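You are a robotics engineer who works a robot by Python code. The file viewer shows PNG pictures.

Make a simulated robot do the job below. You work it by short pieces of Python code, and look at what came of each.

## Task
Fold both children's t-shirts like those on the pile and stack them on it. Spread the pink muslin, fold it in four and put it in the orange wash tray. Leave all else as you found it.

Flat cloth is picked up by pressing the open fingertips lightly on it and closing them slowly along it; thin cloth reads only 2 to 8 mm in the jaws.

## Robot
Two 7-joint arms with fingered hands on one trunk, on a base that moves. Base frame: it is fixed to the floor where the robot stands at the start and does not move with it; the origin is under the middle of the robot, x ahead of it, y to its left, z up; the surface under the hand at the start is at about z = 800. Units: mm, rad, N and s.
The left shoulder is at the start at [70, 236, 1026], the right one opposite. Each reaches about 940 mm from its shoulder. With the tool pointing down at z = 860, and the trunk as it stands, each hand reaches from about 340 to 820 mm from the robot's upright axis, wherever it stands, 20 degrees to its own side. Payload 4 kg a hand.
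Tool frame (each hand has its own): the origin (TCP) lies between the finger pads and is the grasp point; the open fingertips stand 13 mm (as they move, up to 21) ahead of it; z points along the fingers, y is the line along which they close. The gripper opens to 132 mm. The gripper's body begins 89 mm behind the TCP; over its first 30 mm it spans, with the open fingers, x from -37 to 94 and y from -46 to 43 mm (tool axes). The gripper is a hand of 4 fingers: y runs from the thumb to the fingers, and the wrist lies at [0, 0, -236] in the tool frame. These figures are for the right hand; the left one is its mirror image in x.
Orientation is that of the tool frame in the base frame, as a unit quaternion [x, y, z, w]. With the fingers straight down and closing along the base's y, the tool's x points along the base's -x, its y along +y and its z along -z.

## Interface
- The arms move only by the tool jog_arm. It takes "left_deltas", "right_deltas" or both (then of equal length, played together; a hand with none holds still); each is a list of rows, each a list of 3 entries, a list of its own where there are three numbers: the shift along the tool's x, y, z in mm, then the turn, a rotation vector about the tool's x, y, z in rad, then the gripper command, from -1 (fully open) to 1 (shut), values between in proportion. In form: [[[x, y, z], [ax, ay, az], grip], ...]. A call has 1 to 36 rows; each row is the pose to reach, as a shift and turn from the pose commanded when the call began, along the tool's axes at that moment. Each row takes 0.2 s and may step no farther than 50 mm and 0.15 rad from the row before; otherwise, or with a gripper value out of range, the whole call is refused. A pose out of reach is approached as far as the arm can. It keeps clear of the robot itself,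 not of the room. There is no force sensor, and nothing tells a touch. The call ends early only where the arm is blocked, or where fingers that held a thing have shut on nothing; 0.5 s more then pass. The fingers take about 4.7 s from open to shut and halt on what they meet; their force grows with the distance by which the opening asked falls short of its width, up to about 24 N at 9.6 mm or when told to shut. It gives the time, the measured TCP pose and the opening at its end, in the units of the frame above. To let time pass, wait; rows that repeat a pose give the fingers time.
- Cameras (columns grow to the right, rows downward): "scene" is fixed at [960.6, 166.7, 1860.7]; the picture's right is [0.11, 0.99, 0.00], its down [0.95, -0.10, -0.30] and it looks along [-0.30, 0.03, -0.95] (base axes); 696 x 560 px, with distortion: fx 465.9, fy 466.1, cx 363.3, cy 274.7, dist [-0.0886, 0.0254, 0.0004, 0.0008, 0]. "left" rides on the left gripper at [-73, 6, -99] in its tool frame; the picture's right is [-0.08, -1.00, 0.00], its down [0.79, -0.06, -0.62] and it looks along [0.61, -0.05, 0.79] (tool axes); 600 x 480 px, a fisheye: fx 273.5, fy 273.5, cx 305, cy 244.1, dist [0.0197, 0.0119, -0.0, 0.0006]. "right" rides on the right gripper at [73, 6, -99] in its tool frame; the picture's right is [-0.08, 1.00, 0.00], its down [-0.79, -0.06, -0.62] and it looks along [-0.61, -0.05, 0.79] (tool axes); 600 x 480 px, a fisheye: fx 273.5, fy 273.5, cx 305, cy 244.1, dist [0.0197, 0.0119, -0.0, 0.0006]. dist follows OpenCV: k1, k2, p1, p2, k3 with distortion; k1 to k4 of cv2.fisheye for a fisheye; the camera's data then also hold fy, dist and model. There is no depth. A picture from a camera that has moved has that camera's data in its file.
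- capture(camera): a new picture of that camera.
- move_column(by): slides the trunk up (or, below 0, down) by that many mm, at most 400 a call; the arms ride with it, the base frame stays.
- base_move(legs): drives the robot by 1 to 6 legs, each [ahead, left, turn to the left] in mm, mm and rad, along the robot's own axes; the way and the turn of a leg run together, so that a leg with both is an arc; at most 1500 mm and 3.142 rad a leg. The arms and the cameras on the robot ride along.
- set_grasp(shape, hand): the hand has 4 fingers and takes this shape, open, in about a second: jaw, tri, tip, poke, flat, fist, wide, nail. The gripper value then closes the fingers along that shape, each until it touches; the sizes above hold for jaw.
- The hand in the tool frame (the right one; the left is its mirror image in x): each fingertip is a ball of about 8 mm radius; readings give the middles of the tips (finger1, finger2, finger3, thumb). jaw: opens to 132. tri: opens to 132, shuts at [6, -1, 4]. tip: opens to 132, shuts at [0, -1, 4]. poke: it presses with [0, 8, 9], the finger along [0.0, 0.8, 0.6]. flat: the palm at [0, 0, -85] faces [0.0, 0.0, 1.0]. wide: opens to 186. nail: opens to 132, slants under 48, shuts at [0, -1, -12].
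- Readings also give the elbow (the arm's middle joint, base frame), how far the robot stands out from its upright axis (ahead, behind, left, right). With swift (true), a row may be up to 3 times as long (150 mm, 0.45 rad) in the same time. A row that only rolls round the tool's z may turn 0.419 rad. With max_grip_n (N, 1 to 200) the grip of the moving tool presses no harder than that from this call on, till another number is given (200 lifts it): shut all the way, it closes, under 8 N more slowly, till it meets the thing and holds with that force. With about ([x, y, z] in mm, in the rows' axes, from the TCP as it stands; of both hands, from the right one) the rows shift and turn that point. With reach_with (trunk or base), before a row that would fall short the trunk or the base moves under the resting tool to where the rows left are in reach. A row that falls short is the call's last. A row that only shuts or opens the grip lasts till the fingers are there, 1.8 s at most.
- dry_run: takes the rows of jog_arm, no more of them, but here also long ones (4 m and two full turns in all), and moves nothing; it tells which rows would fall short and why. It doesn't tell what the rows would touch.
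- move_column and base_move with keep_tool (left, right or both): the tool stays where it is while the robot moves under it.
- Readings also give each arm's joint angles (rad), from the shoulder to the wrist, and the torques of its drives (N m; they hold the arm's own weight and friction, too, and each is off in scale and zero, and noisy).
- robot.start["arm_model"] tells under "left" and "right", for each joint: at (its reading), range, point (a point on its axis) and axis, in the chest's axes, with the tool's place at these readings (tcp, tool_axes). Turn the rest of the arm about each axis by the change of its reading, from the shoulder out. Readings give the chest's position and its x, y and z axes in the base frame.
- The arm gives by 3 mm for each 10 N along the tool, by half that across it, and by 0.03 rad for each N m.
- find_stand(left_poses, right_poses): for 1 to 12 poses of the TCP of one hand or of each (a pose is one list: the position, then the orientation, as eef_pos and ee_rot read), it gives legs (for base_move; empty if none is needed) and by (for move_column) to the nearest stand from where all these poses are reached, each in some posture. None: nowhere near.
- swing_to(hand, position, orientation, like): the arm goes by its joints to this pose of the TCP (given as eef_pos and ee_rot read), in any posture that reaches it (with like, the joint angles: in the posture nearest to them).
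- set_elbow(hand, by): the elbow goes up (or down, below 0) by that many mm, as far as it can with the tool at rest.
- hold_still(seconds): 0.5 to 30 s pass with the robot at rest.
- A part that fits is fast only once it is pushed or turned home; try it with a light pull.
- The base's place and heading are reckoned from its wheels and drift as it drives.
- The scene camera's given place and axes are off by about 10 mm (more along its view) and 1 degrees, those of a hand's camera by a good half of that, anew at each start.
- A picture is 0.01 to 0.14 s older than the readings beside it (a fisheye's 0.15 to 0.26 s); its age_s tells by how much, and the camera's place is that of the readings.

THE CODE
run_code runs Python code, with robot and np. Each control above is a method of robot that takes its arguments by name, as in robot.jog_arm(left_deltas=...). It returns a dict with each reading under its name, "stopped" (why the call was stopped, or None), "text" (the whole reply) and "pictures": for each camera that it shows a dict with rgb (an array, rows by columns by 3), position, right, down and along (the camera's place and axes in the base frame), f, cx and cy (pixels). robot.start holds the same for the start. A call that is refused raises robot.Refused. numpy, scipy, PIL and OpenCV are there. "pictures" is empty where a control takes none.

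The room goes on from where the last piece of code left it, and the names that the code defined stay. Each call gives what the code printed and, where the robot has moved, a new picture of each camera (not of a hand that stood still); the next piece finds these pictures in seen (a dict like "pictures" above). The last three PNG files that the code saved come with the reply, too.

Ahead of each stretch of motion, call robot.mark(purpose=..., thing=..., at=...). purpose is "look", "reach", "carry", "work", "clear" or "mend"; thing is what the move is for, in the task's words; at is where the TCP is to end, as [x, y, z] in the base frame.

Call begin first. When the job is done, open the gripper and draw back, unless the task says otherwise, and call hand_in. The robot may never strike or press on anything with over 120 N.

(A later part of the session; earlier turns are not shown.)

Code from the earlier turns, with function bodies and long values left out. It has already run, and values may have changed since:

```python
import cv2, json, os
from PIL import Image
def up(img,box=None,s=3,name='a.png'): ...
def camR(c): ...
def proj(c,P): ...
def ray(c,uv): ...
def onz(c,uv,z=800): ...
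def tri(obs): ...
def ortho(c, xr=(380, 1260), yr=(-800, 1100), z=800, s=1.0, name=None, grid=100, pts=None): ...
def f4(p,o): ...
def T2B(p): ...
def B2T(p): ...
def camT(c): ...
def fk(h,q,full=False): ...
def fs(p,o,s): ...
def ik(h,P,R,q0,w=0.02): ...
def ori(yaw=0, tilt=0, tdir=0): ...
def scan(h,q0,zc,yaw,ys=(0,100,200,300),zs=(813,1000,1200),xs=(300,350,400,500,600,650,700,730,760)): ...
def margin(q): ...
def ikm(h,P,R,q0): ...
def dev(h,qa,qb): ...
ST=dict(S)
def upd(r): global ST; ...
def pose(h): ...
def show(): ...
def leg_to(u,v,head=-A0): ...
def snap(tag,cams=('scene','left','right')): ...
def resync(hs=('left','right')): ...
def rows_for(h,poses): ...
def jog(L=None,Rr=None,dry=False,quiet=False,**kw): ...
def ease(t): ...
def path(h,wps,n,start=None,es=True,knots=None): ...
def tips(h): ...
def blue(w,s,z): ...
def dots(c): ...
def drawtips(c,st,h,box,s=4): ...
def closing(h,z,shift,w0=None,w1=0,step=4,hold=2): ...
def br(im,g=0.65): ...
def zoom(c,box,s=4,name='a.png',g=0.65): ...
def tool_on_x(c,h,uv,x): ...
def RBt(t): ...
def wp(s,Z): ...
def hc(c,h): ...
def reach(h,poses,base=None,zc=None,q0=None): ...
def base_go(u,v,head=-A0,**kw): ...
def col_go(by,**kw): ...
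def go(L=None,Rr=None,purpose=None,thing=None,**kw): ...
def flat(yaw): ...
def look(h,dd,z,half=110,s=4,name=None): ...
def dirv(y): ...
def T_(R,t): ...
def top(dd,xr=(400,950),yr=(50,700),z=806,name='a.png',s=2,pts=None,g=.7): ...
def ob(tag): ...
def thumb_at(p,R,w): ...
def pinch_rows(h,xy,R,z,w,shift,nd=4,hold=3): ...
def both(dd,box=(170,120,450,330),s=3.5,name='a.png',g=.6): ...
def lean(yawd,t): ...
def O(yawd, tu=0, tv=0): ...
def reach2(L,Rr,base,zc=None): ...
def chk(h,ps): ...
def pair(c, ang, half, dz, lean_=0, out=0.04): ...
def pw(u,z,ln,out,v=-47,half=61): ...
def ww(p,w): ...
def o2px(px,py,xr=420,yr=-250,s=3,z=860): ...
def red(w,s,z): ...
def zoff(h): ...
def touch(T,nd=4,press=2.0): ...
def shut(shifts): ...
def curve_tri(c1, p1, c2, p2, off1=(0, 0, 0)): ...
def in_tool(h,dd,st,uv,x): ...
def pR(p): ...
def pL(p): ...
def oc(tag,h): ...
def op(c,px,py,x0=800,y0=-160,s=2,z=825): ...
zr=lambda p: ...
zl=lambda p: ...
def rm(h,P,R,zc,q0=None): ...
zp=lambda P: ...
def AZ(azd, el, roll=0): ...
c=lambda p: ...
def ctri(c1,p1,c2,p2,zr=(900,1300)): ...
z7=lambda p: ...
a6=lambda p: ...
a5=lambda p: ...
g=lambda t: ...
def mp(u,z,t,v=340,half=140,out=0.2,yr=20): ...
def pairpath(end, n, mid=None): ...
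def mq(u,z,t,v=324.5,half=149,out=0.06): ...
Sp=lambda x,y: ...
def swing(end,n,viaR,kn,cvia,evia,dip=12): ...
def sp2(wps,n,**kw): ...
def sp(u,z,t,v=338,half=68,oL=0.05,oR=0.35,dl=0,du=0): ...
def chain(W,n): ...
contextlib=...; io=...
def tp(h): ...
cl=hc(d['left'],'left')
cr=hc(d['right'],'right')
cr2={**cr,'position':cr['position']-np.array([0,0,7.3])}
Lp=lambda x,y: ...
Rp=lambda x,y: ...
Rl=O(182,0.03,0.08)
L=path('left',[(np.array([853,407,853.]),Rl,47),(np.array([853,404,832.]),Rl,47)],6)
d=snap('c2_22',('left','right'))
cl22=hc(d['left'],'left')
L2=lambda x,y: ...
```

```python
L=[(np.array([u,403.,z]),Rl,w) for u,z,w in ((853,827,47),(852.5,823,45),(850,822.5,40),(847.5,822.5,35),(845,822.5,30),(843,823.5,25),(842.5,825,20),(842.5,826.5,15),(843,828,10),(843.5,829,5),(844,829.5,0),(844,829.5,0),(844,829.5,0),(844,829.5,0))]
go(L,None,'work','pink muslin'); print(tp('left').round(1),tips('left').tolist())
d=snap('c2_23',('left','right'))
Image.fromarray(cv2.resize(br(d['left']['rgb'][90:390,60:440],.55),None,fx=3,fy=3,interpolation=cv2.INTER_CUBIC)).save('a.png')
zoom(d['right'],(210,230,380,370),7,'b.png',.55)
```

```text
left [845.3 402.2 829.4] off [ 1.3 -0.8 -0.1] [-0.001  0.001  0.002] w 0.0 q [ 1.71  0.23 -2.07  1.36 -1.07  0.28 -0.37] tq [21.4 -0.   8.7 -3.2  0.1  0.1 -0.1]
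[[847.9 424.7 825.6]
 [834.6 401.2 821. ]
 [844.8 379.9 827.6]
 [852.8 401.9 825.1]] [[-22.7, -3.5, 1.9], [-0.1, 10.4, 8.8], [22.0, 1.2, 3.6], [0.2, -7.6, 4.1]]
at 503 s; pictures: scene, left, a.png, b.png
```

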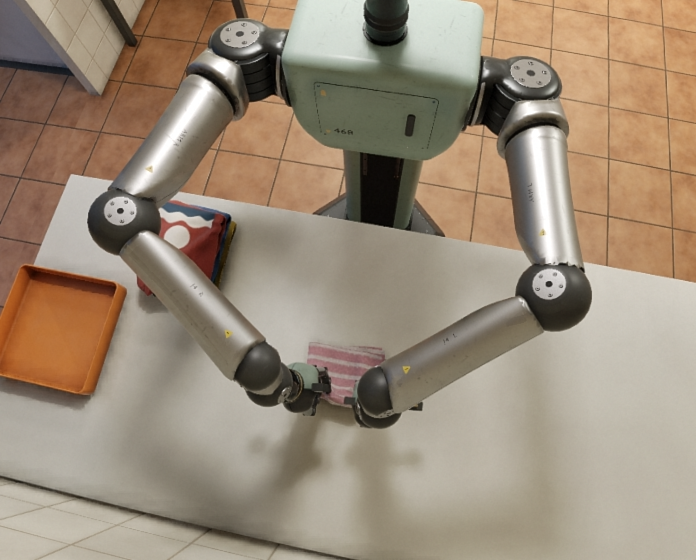

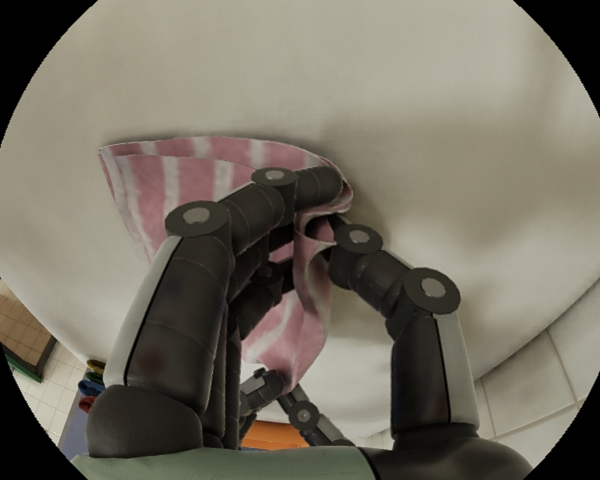

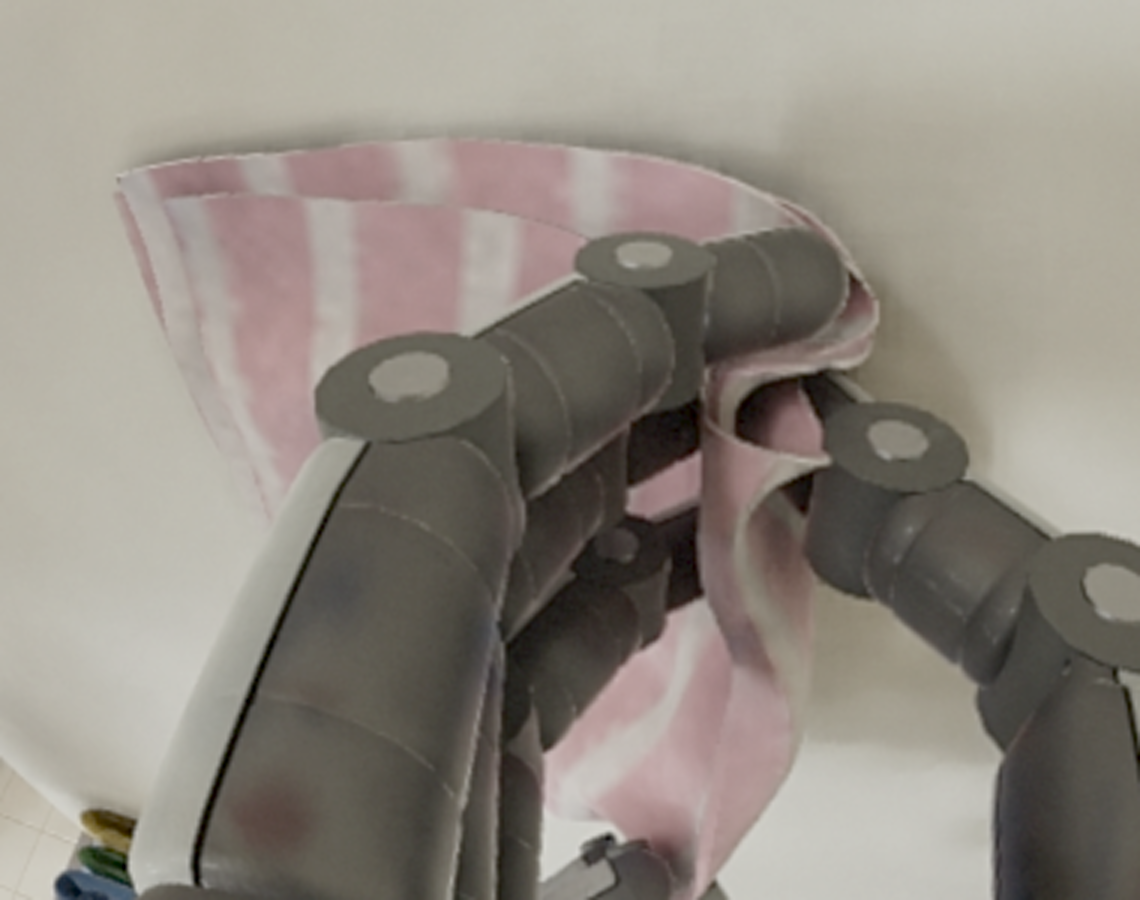

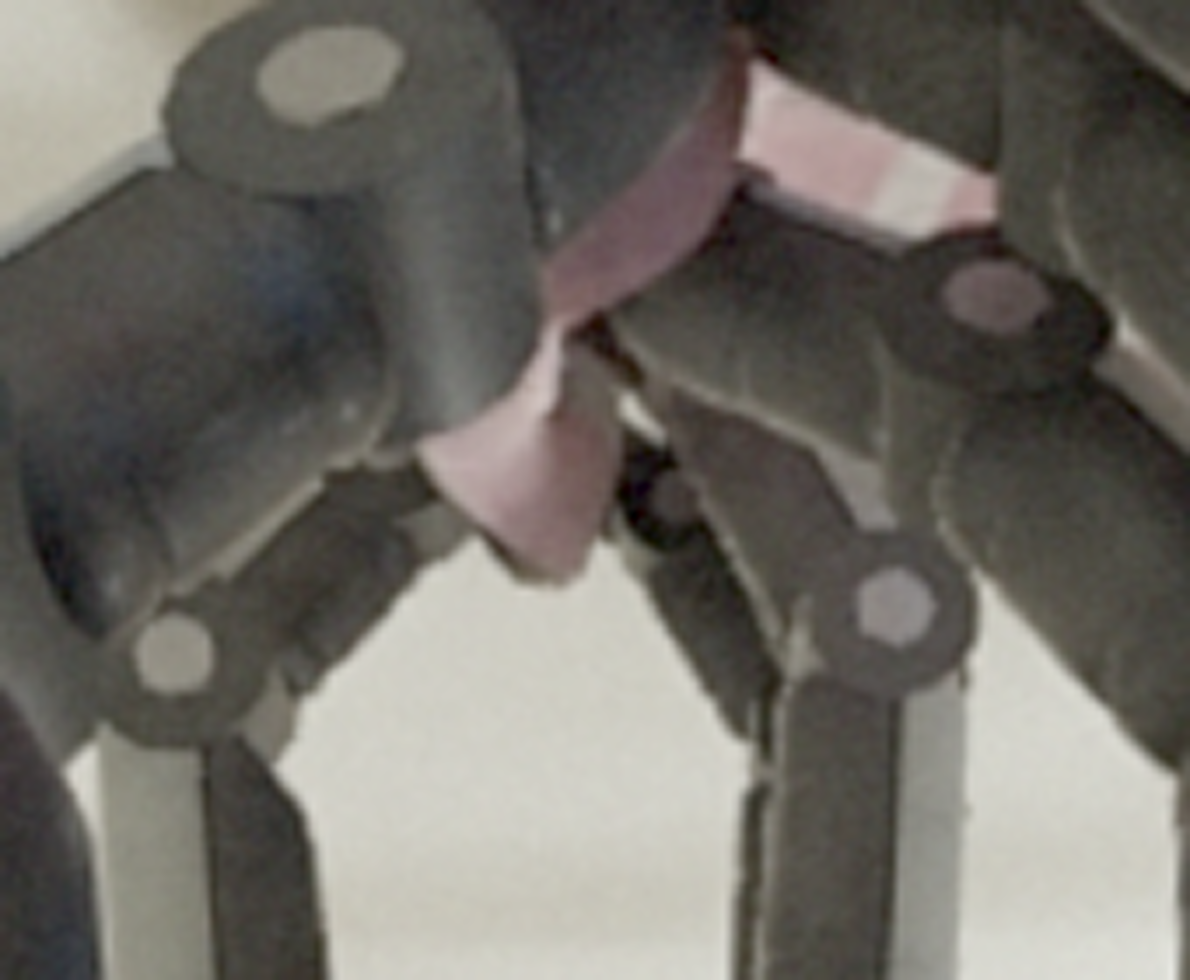

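```python
def tq(u,z,t,v,dl=15,du=0,half=54.5): return sp(u,z,t,v=v,half=half,oL=0.11,oR=0.11,dl=dl,du=du)
W=[tq(850,925,0.08,350,dl=20),tq(895,1035,0.3,345)]
L,Rr=path('left',[w[0] for w in W],14),path('right',[w[1] for w in W],14)
reach2(L[1::3],Rr[1::3],[261,341]); print([round(float(np.linalg.norm(a[0]-c[0]+[0,0,7.3])),0) for a,c in zip(L,Rr)])
go(L,Rr,'carry','pink muslin'); print(tips('left').tolist(),tips('right').tolist())
d=snap('c2_24')
Image.fromarray(np.hstack([br(d['left']['rgb'],.7),br(d['right']['rgb'],.7)])).resize((1800,720)).save('a.png')
zoom(d['scene'],(260,330,460,490),5,'b.png',.7)
cs=camT(d['scene']); print(onz(cs,[(100,95),(135,45),(253,60),(0,62),(150,0)],0).round(0))
top(d,xr=(620,1020),yr=(-520,-100),z=853,s=2.5,name='c.png')
```

```text
left e0.0 m0.37 j7 -0.4 right e0.0 m0.42 j7 -0.5 gap 126.0
 left e0.0 m0.38 j7 -0.3 right e0.0 m0.39 j7 -0.3 gap 125.0
 left e0.0 m0.39 j7 -0.3 right e0.0 m0.38 j7 -0.3 gap 126.0
 left e0.0 m0.38 j7 -0.3 right e0.0 m0.38 j7 -0.3 gap 125.0
 left e0.0 m0.38 j7 -0.3 right e0.0 m0.37 j7 -0.3 gap 124.0
[110.0, 110.0, 111.0, 111.0, 111.0, 111.0, 112.0, 112.0, 112.0, 111.0, 111.0, 111.0, 110.0, 110.0]
left [ 896.6  398.7 1023.3] off [ 1.6 -0.8 -0.5] [-0.002  0.005 -0.003] w 0.0 q [ 2.03  0.35 -1.94  1.58 -1.15  0.18 -0.31] tq [19.6  0.1  9.4 -4.5  0.3 -0.2 -0. ]
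right [ 896.1  288.5 1045. ] off [ 1.1 -2.  -1.2] [ 0.001 -0.001  0.003] w 1.7 q [ 2.    0.34 -1.83  1.54 -1.25  0.16 -0.34] tq [21.3  0.2  8.1 -3.4  0.2 -0.2 -0.1]
[[-22.7, -3.5, 1.9], [-0.1, 10.4, 8.8], [22.0, 1.2, 3.6], [0.2, -7.6, 4.1]] [[22.6, 5.1, 3.9], [0.3, 11.1, 5.8], [-22.8, 2.1, 2.4], [0.2, -5.5, 1.5]]
[[ -386. -1134.     0.]
 [ -716. -1068.     0.]
 [ -712.  -423.     0.]
 [ -509. -1768.     0.]
 [-1030. -1098.     0.]]
at 506 s; pictures: scene, right, left, a.png, b.png, c.png
```

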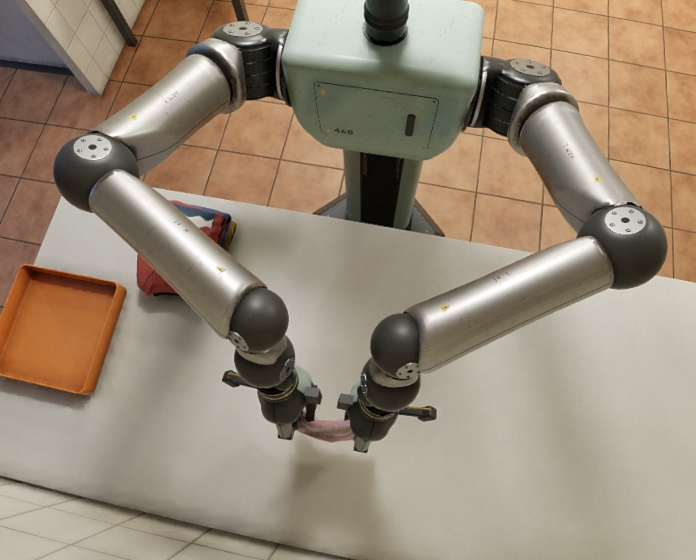

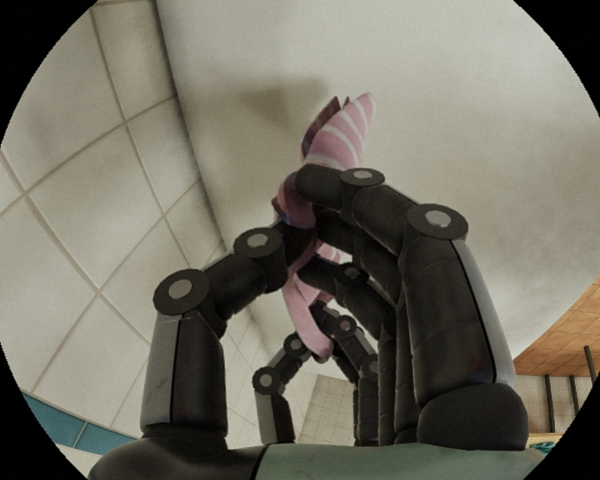

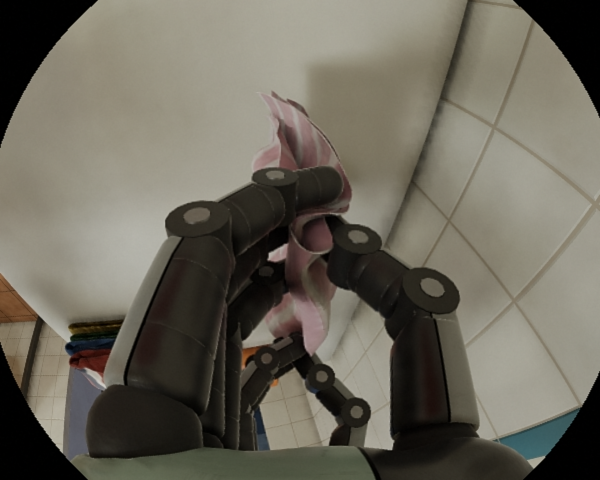

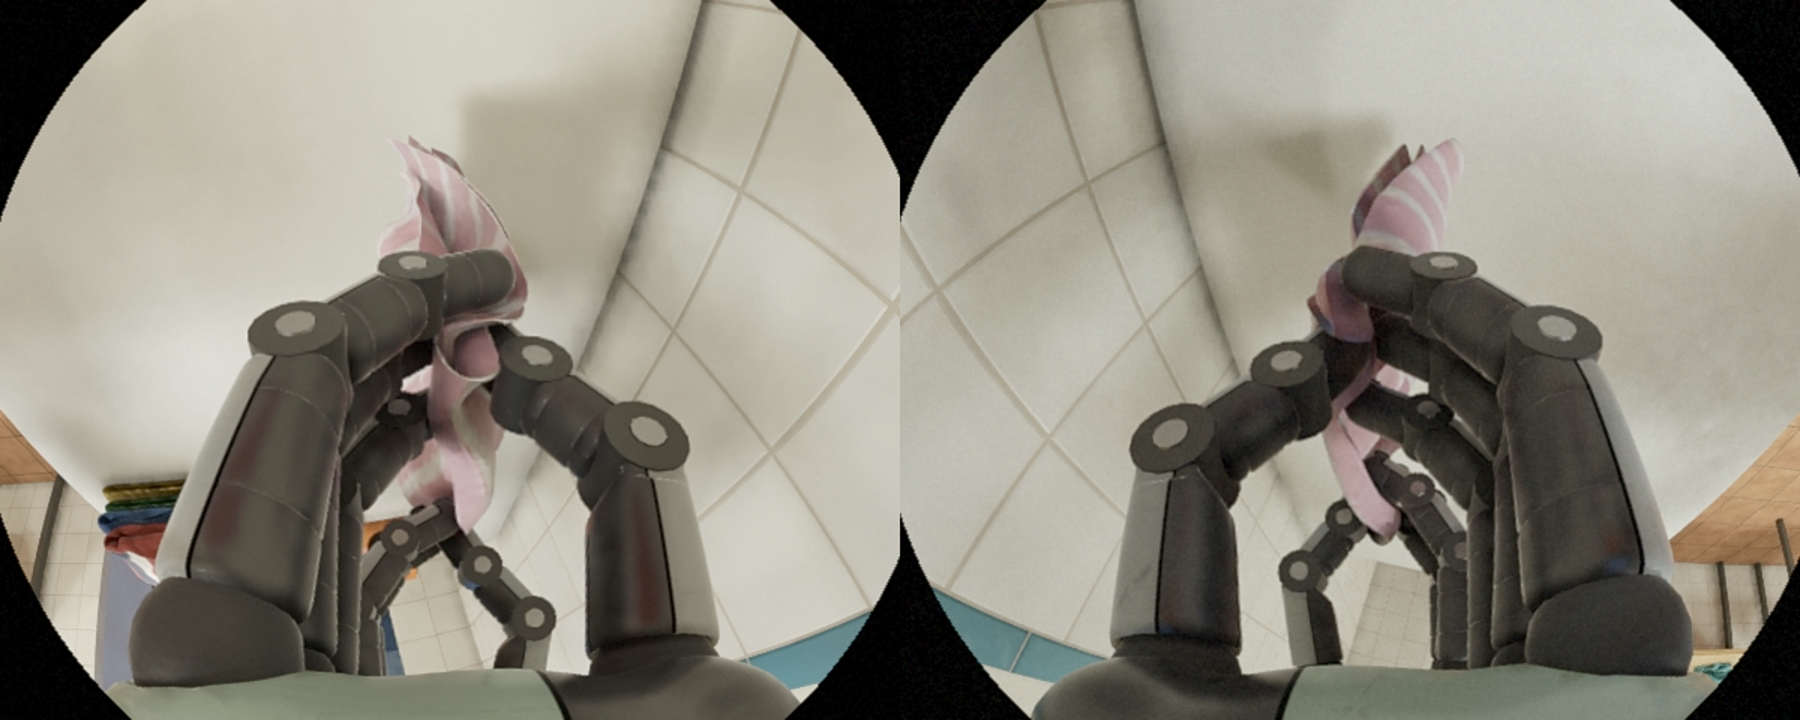

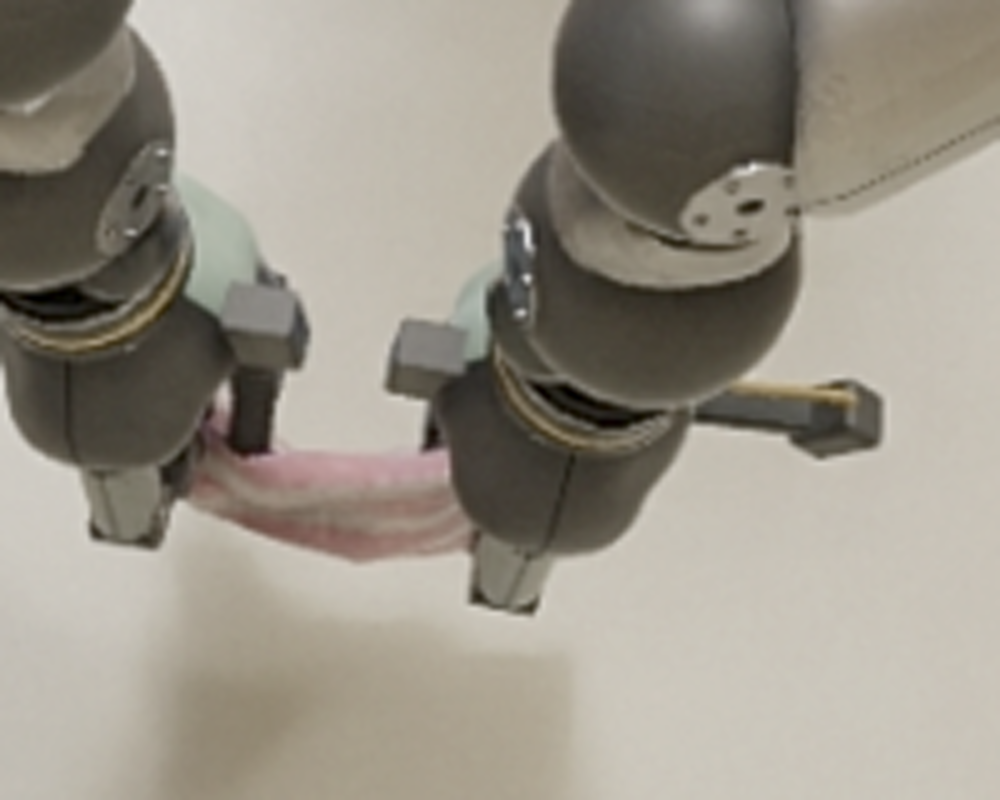

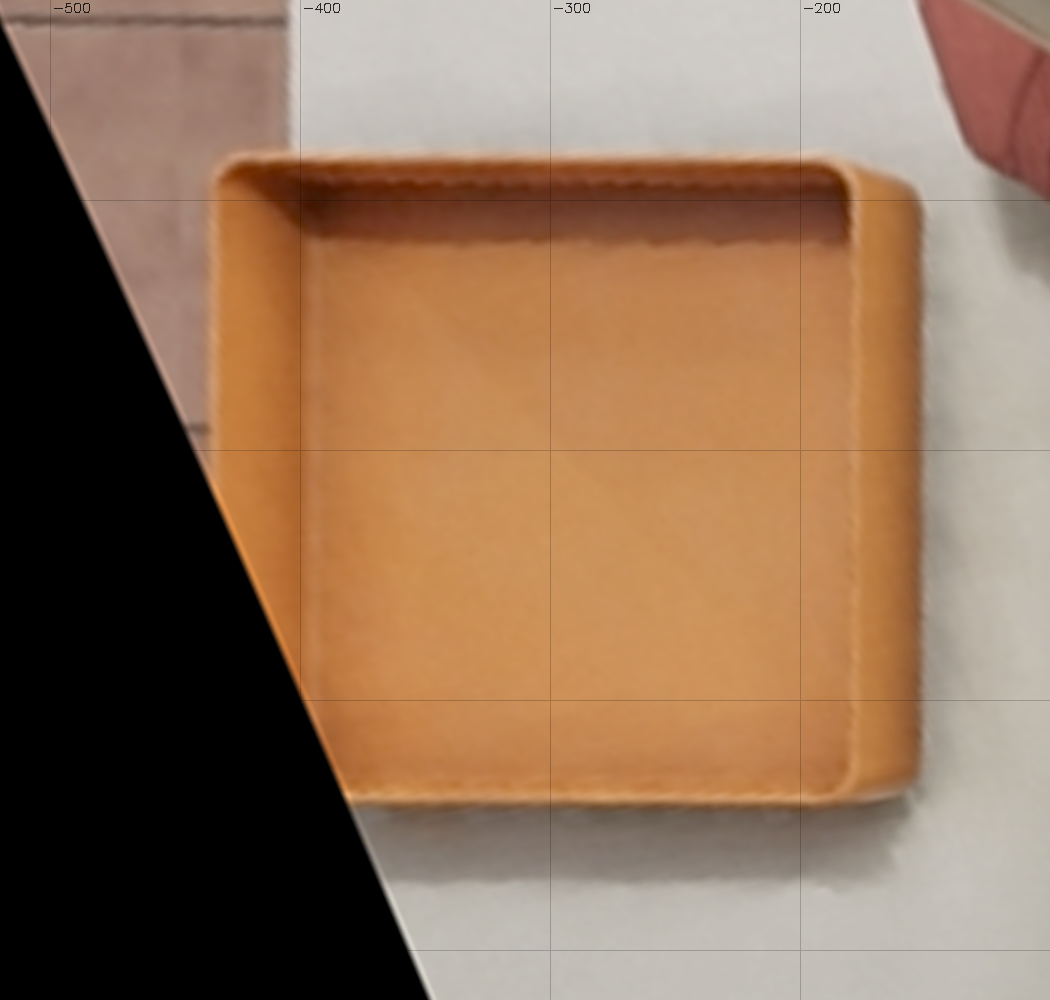

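```python
robot.mark(purpose='carry',thing='pink muslin',at=T2B([770,-372,1045]).round(0).tolist())
r=base_go(135,-322); print(r['stopped']); show()
d=snap('c2_25')
cl=hc(d['left'],'left'); cr=hc(d['right'],'right')
ortho({**cl,'rgb':br(d['left']['rgb'])},xr=(660,980),yr=(-480,-160),z=846,s=2.8,name='t1.png',grid=20)
ortho({**cr,'rgb':br(d['right']['rgb'])},xr=(660,980),yr=(-480,-160),z=853,s=2.8,name='t2.png',grid=20)
Image.fromarray(np.hstack([np.array(Image.open('t2.png')),np.array(Image.open('t1.png'))])).save('c.png')
Image.fromarray(np.hstack([br(d['left']['rgb'],.7),br(d['right']['rgb'],.7)])).resize((1800,720)).save('a.png')
zoom(d['scene'],(0,170,260,420),4,'b.png',.7)
```

```text
base [ 129.2 -300.6    0. ] -0.014
None
left T [ 765.5 -246.  1023.9] w 0.0 q [ 2.03  0.35 -1.94  1.58 -1.15  0.18 -0.31] z [ 0.288 -0.114 -0.951] y [-0.957 -0.002 -0.289]
right T [ 764.2 -356.2 1045.5] w 1.7 q [ 2.    0.34 -1.83  1.54 -1.25  0.17 -0.34] z [ 0.296  0.108 -0.949] y [-0.955  0.026 -0.295]
base [38.5, -324.9, -0.302] chest [43.8, -324.2, 1220.2] t 510.2
at 510 s; pictures: scene, right, left, c.png, a.png, b.png
```

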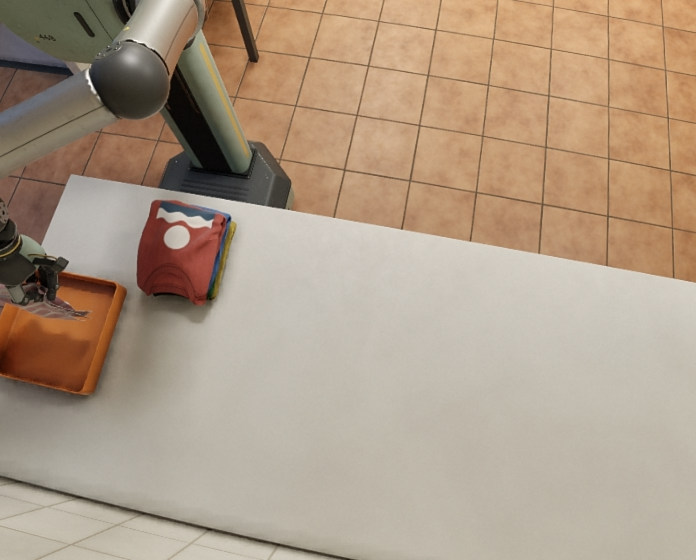

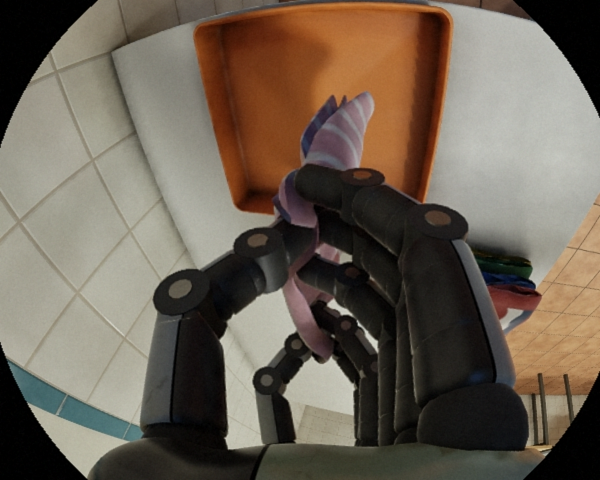

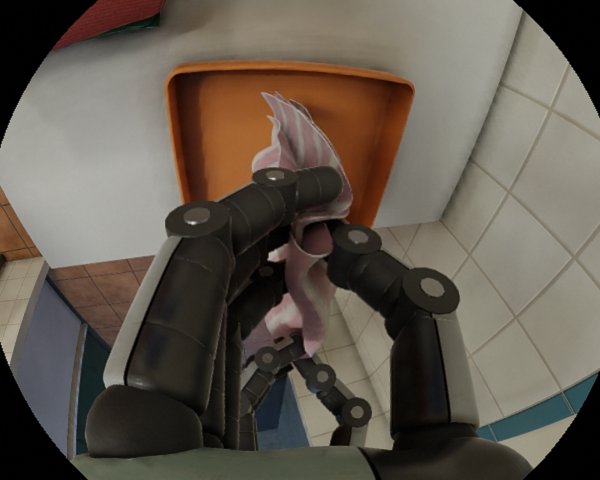

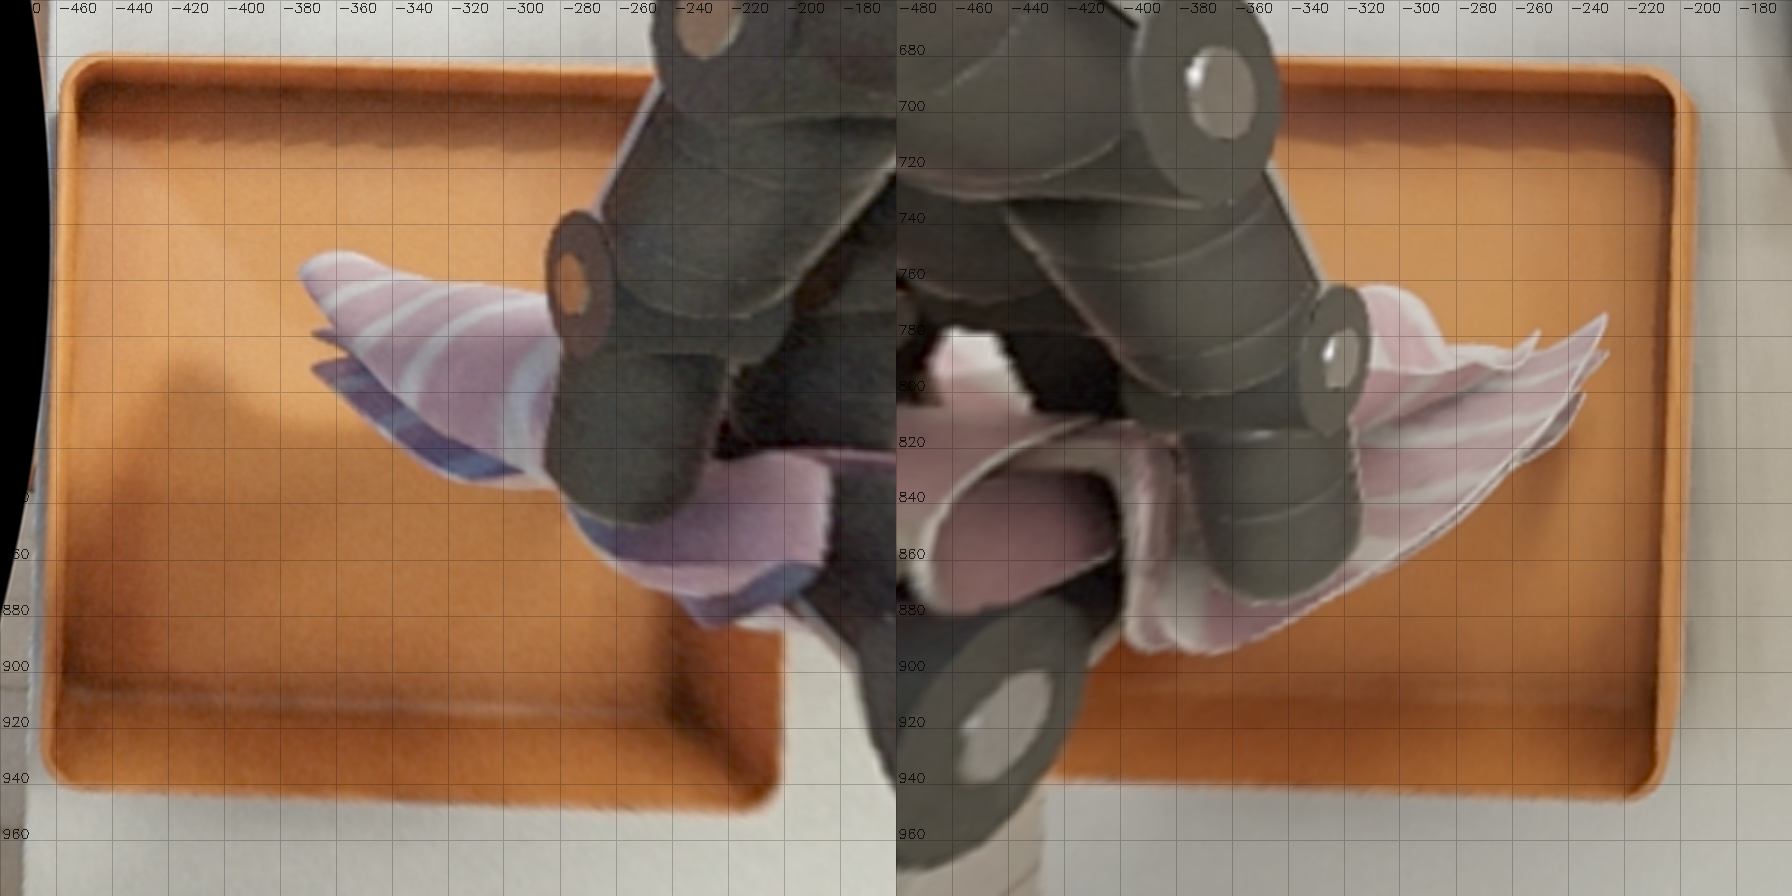

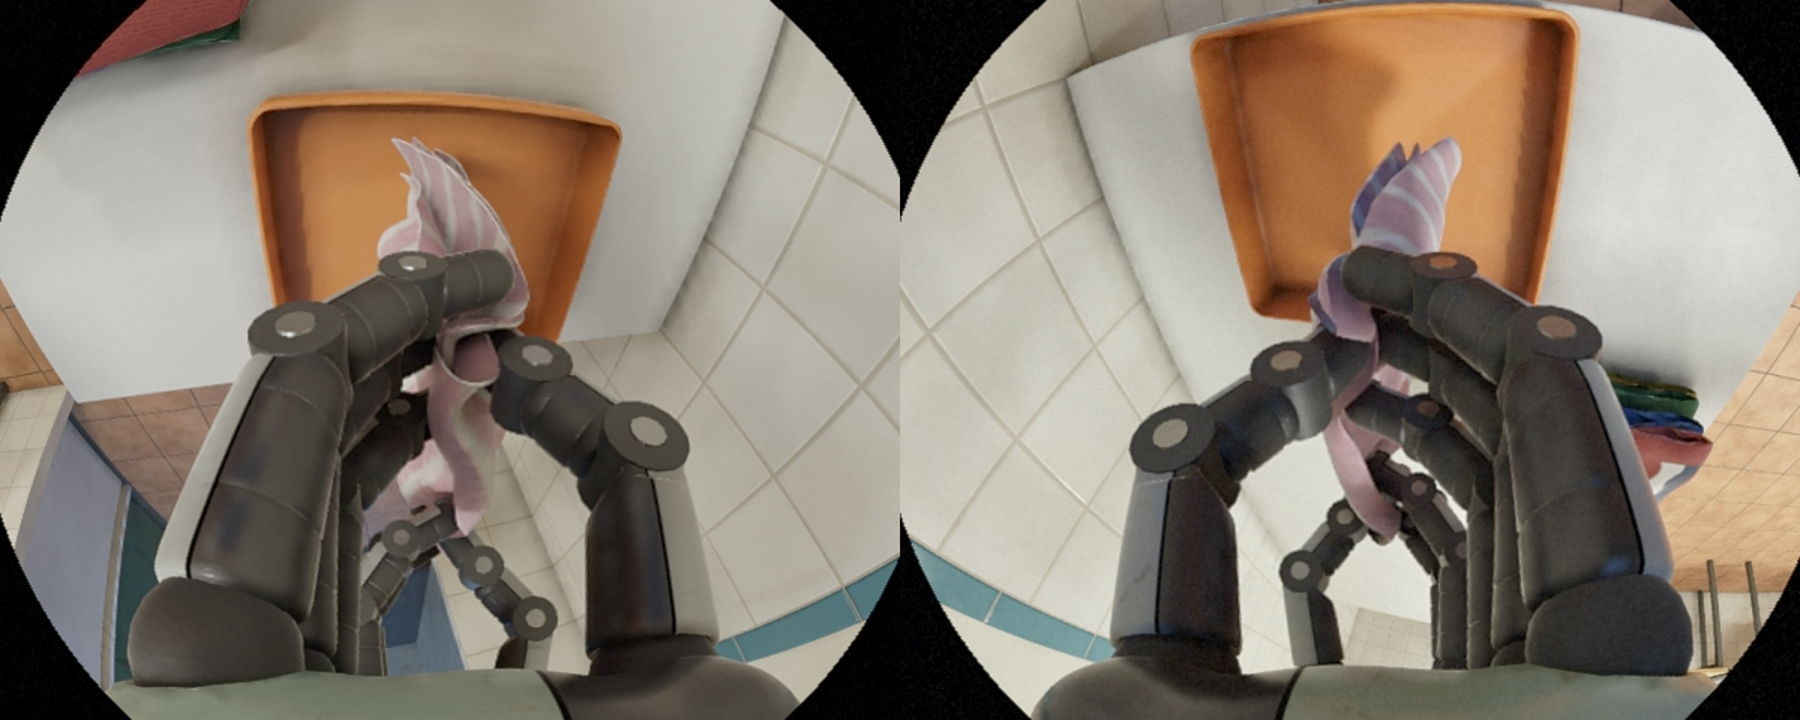

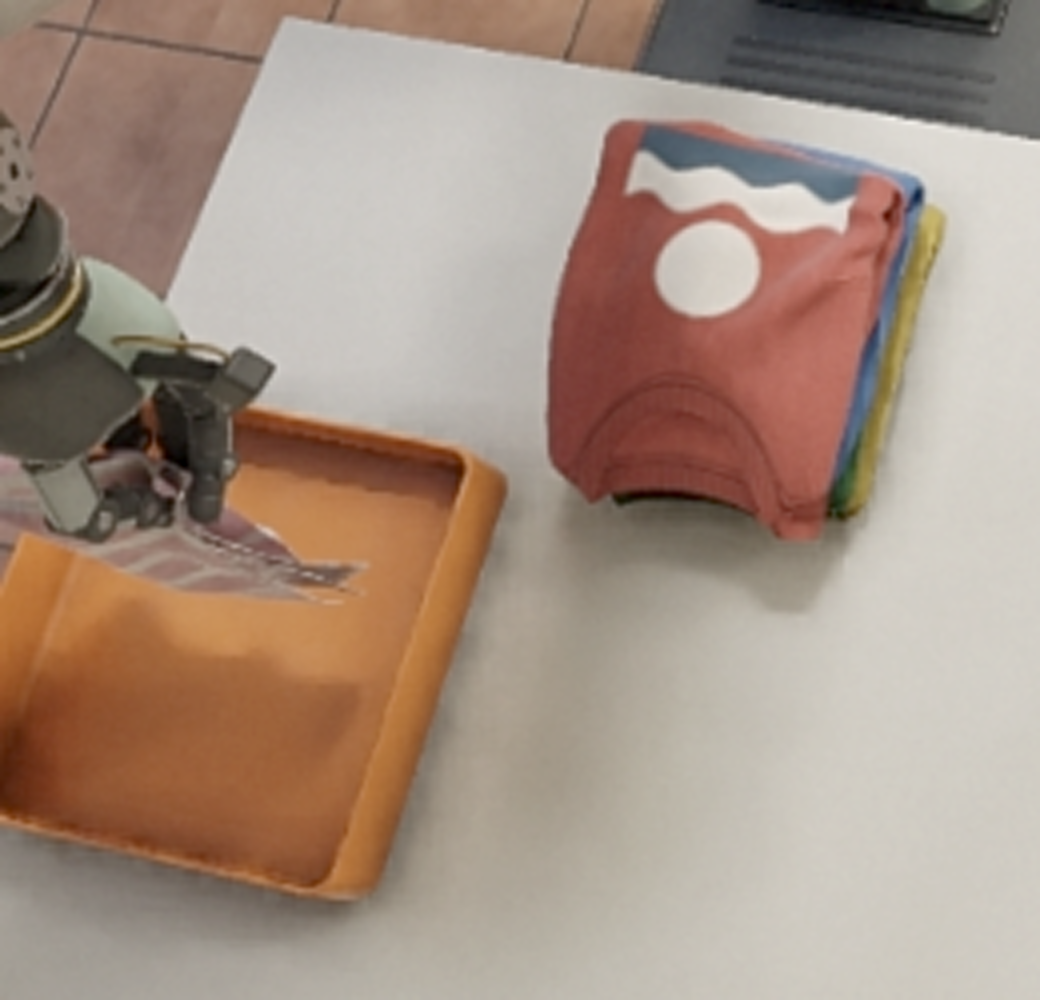

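```python
cs=camT(d['scene']); print((onz(cs,[(137.5,286.3),(148,294),(137,260),(152,203)],892)+[0,-25,0]).round(0))
b=B2T([*ST['robot x, y, heading'][:2],0])[:2]
W=[tq(870,1045,.45,-320),tq(955,1025,.62,-334),tq(962,990,.62,-335),tq(905,950,.55,-334,dl=13,du=6),tq(845,900,.48,-333,dl=9,du=11),tq(790,848,.42,-333,dl=3,du=14)]
L,Rr=path('left',[w[0] for w in W],30),path('right',[w[1] for w in W],30)
reach2(L[2::3],Rr[2::3],b)
r=robot.dry_run(left_deltas=rows_for('left',L),right_deltas=rows_for('right',Rr)); print(r['text'][:500])
P,R,_=L[-1]; print('camera',(P+R@np.array([-73,6,-99])).round(0),(P+R@np.array([-94,6,-99])).round(0))
print(np.array([(a[0]+c[0])/2 for a,c in zip(L,Rr)]).round(0)[:,[0,2]].tolist())
```

```text
[[ 692. -133.  892.]
 [ 704. -104.  892.]
 [ 633. -154.  892.]
 [ 492. -165.  892.]]
 left e0.0 m0.38 j7 -0.3 right e0.0 m0.37 j7 -0.3 gap 124.0
 left e0.0 m0.37 j7 -0.4 right e0.0 m0.37 j7 -0.4 gap 124.0
 left e0.0 m0.37 j7 -0.5 right e0.0 m0.37 j7 -0.6 gap 124.0
 left e0.0 m0.37 j7 -0.7 right e0.0 m0.38 j7 -0.8 gap 124.0
 left e0.0 m0.39 j7 -1.6 right e0.0 m0.42 j7 -1.0 gap 122.0
 left e0.0 m0.42 j7 -1.6 right e0.0 m0.43 j7 -0.8 gap 123.0
 left e0.0 m0.35 j7 -1.7 right e0.0 m0.43 j7 -0.7 gap 123.0
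 left e0.0 m0.30 j7 -1.9 right e0.0 m0.43 j7 -0.6 gap 123.0
 left e0.0 m0.28 j7 -2.0 right e0.0 m0.43 j7 -0.6 gap 123.0
 left e0.0 m0.27 j7 -2.0 right e0.0 m0.43 j7 -0.5 gap 123.0
every row is in reach
left fingertips at the last pose, as now bent (base frame): [[696.0, -474.0, 839.0], [680.0, -494.0, 831.0], [679.0, -517.0, 840.0], [693.0, -497.0, 841.0]]
right fingertips at the last pose, as now bent (base frame): [[633.0, -617.0, 844.0], [635.0, -593.0, 843.0], [647.0, -573.0, 852.0], [646.0, -597.0, 854.0]]
camera [ 753. -196.  922.] [ 753. -175.  920.]
[[770.0, 1037.0], [778.0, 1039.0], [787.0, 1040.0], [798.0, 1042.0], [811.0, 1043.0], [824.0, 1044.0], [839.0, 1045.0], [854.0, 1045.0], [870.0, 1045.0], [888.0, 1044.0], [909.0, 1042.0], [928.0, 1038.0], [945.0, 1032.0], [955.0, 1024.0], [961.0, 1002.0], [960.0, 983.0], [945.0, 971.0], [924.0, 961.0], [905.0, 950.0], [890.0, 938.0], [875.0, 926.0], [862.0, 915.0], [849.0, 904.0], [837.0, 893.0], [826.0, 883.0], [817.0, 874.0], [808.0, 866.0], [801.0, 859.0], [795.0, 853.0], [790.0, 848.0]]
at 510 s; pictures: scene
```

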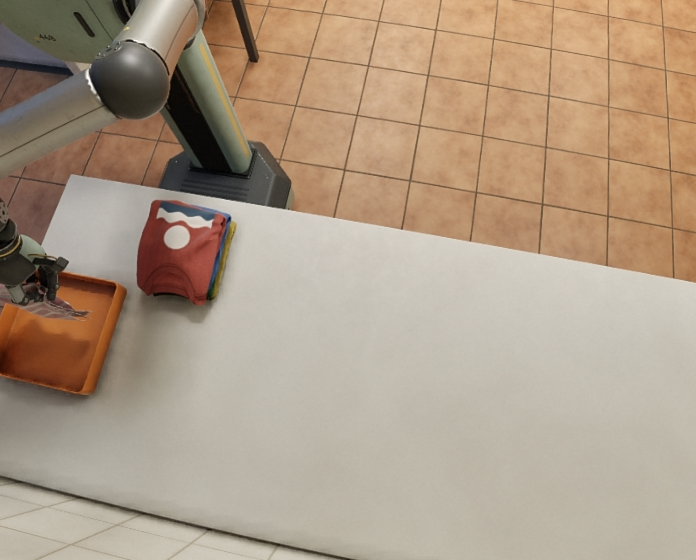

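```python
W=[tq(880,1040,.42,-322),tq(958,1012,.52,-335)]
W2=[tq(958,975,.5,-335),tq(905,942,.47,-334,dl=13,du=6),tq(845,897,.44,-333,dl=9,du=11),tq(790,848,.42,-333,dl=3,du=14)]
L,Rr=path('left',[w[0] for w in W+W2],36),path('right',[w[1] for w in W+W2],36)
f_=io.StringIO()
with contextlib.redirect_stdout(f_): reach2(L,Rr,b)
ls=f_.getvalue().splitlines(); print('\n'.join(ls[2::3]))
ok=all(float(l.split('gap')[1])>118 and ' j7 -1.' not in l.split('right')[0].replace('j7 -1.0','') and l.count('e0.')==2 for l in ls); print(ok)
if ok:
    L,Rr=path('left',[w[0] for w in W],12),path('right',[w[1] for w in W],12)
    r=go(L,Rr,'carry','pink muslin'); print(r['stopped'])
    d=snap('c2_26')
    Image.fromarray(np.hstack([br(d['left']['rgb'],.7),br(d['right']['rgb'],.7)])).resize((1800,720)).save('a.png')
    zoom(d['scene'],(0,250,200,450),5,'b.png',.7)
```

```text
left e0.0 m0.38 j7 -0.3 right e0.0 m0.37 j7 -0.3 gap 124.0
 left e0.0 m0.37 j7 -0.4 right e0.0 m0.37 j7 -0.4 gap 124.0
 left e0.0 m0.37 j7 -0.5 right e0.0 m0.36 j7 -0.5 gap 124.0
 left e0.0 m0.36 j7 -0.6 right e0.0 m0.36 j7 -0.6 gap 125.0
 left e0.0 m0.33 j7 -0.8 right e0.0 m0.37 j7 -0.9 gap 124.0
 left e0.1 m0.25 j7 -0.7 right e0.0 m0.40 j7 -0.9 gap 122.0
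 left e0.0 m0.29 j7 -0.8 right e0.0 m0.39 j7 -0.9 gap 123.0
 left e0.0 m0.39 j7 -0.8 right e0.0 m0.41 j7 -0.7 gap 123.0
 left e0.0 m0.40 j7 -0.7 right e0.0 m0.42 j7 -0.6 gap 123.0
 left e0.0 m0.41 j7 -0.6 right e0.0 m0.42 j7 -0.6 gap 123.0
 left e0.0 m0.42 j7 -0.5 right e0.0 m0.43 j7 -0.6 gap 123.0
 left e0.0 m0.42 j7 -0.5 right e0.0 m0.43 j7 -0.5 gap 123.0
True
left [ 959.2 -281.6  999.8] off [ 1.2 -1.1 -1.1] [ 0.001 -0.     0.002] w 0.0 q [ 1.8  -0.08 -2.13  0.64 -0.92  0.28 -0.65] tq [24.6  1.3  5.2 -6.   0.7 -0.4 -0.1]
right [ 960.2 -390.  1023.1] off [ 2.2 -0.5 -0. ] [-0.004 -0.004  0.001] w 1.3 q [ 1.84  0.08 -2.02  0.75 -0.98  0.22 -0.78] tq [25.8  1.1  5.1 -3.6  0.8 -0.3 -0. ]
None
at 514 s; pictures: scene, right, left, a.png, b.png
```

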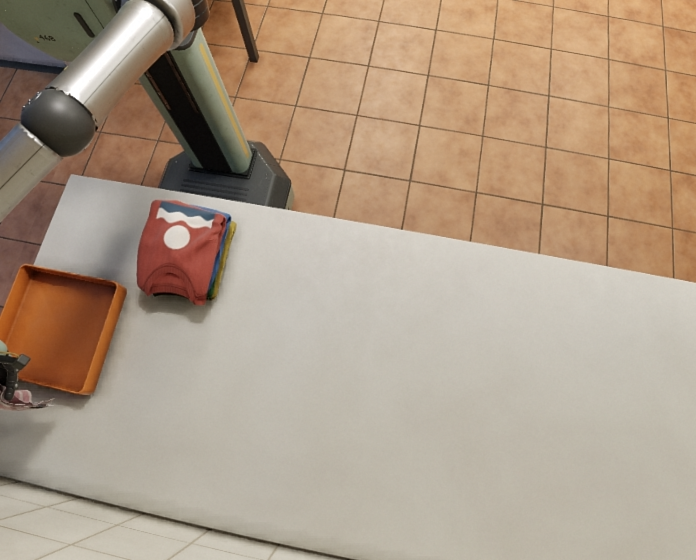

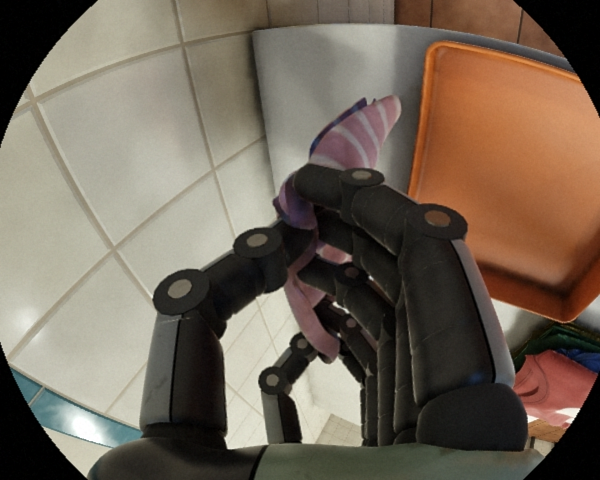

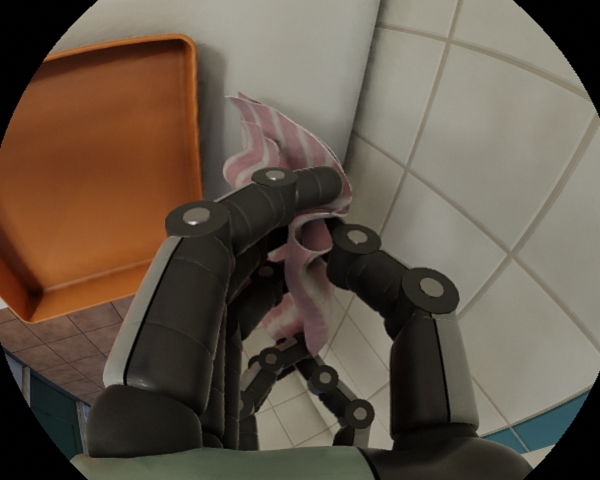

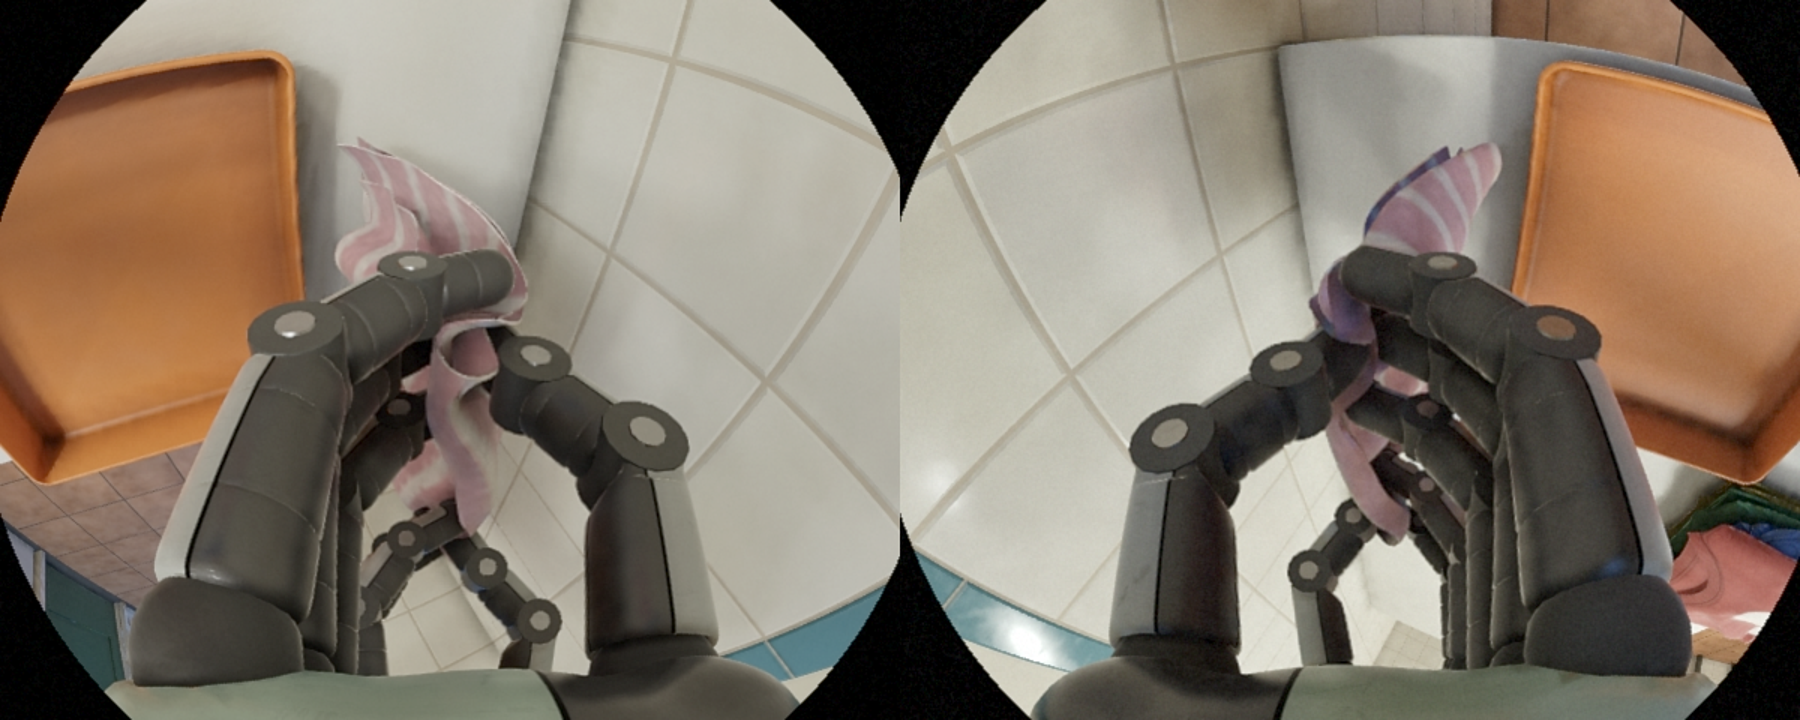

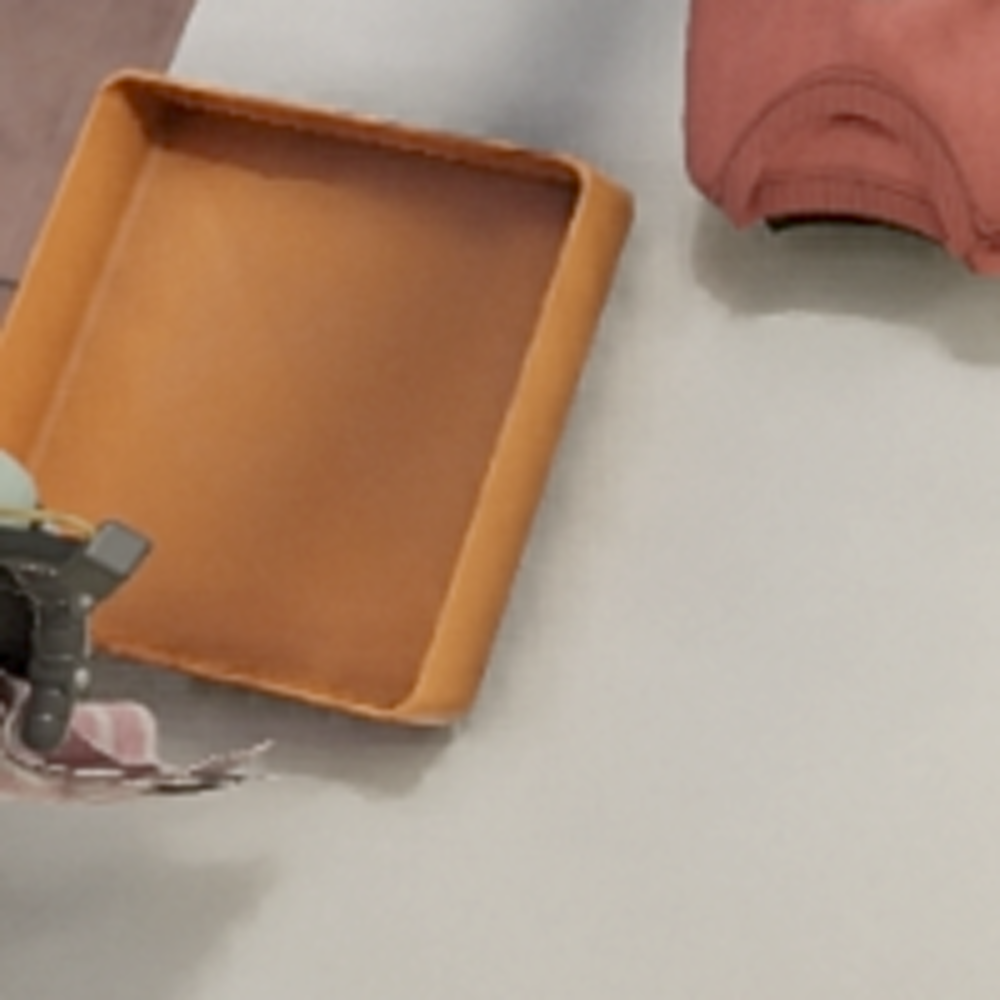

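```python
L,Rr=path('left',[w[0] for w in W2],18),path('right',[w[1] for w in W2],18)
r=go(L,Rr,'carry','pink muslin'); print(r['stopped'])
d=snap('c2_27')
Image.fromarray(np.hstack([br(d['left']['rgb'],.7),br(d['right']['rgb'],.7)])).resize((1800,720)).save('a.png')
zoom(d['scene'],(0,230,200,430),5,'b.png',.7)
cl=hc(d['left'],'left'); cr=hc(d['right'],'right')
ortho({**cl,'rgb':br(d['left']['rgb'])},xr=(660,980),yr=(-480,-160),z=806,s=2.8,name='t1.png',grid=20)
ortho({**cr,'rgb':br(d['right']['rgb'])},xr=(660,980),yr=(-480,-160),z=813,s=2.8,name='t2.png',grid=20)
Image.fromarray(np.hstack([np.array(Image.open('t2.png')),np.array(Image.open('t1.png'))])).save('c.png')
Image.open('a.png').save('a.png'); Image.open('b.png').save('b.png')
```

```text
left [ 798.2 -279.6  842.6] off [ 1.2 -1.1 -0.2] [-0.005  0.003 -0.002] w 0.0 q [ 1.69  0.22 -2.06  1.44 -0.88 -0.18 -0.34] tq [21.7  0.2 10.  -3.5  0.2 -0.3 -0.1]
right [ 784.7 -389.1  852.5] off [ 1.7 -1.6 -0.6] [-0.001  0.001  0.004] w 1.3 q [ 1.68  0.42 -2.    1.58 -0.91 -0.24 -0.44] tq [21.8 -0.2  8.  -1.   0.2 -0.3  0. ]
None
at 519 s; pictures: scene, right, left, c.png, a.png, b.png
```

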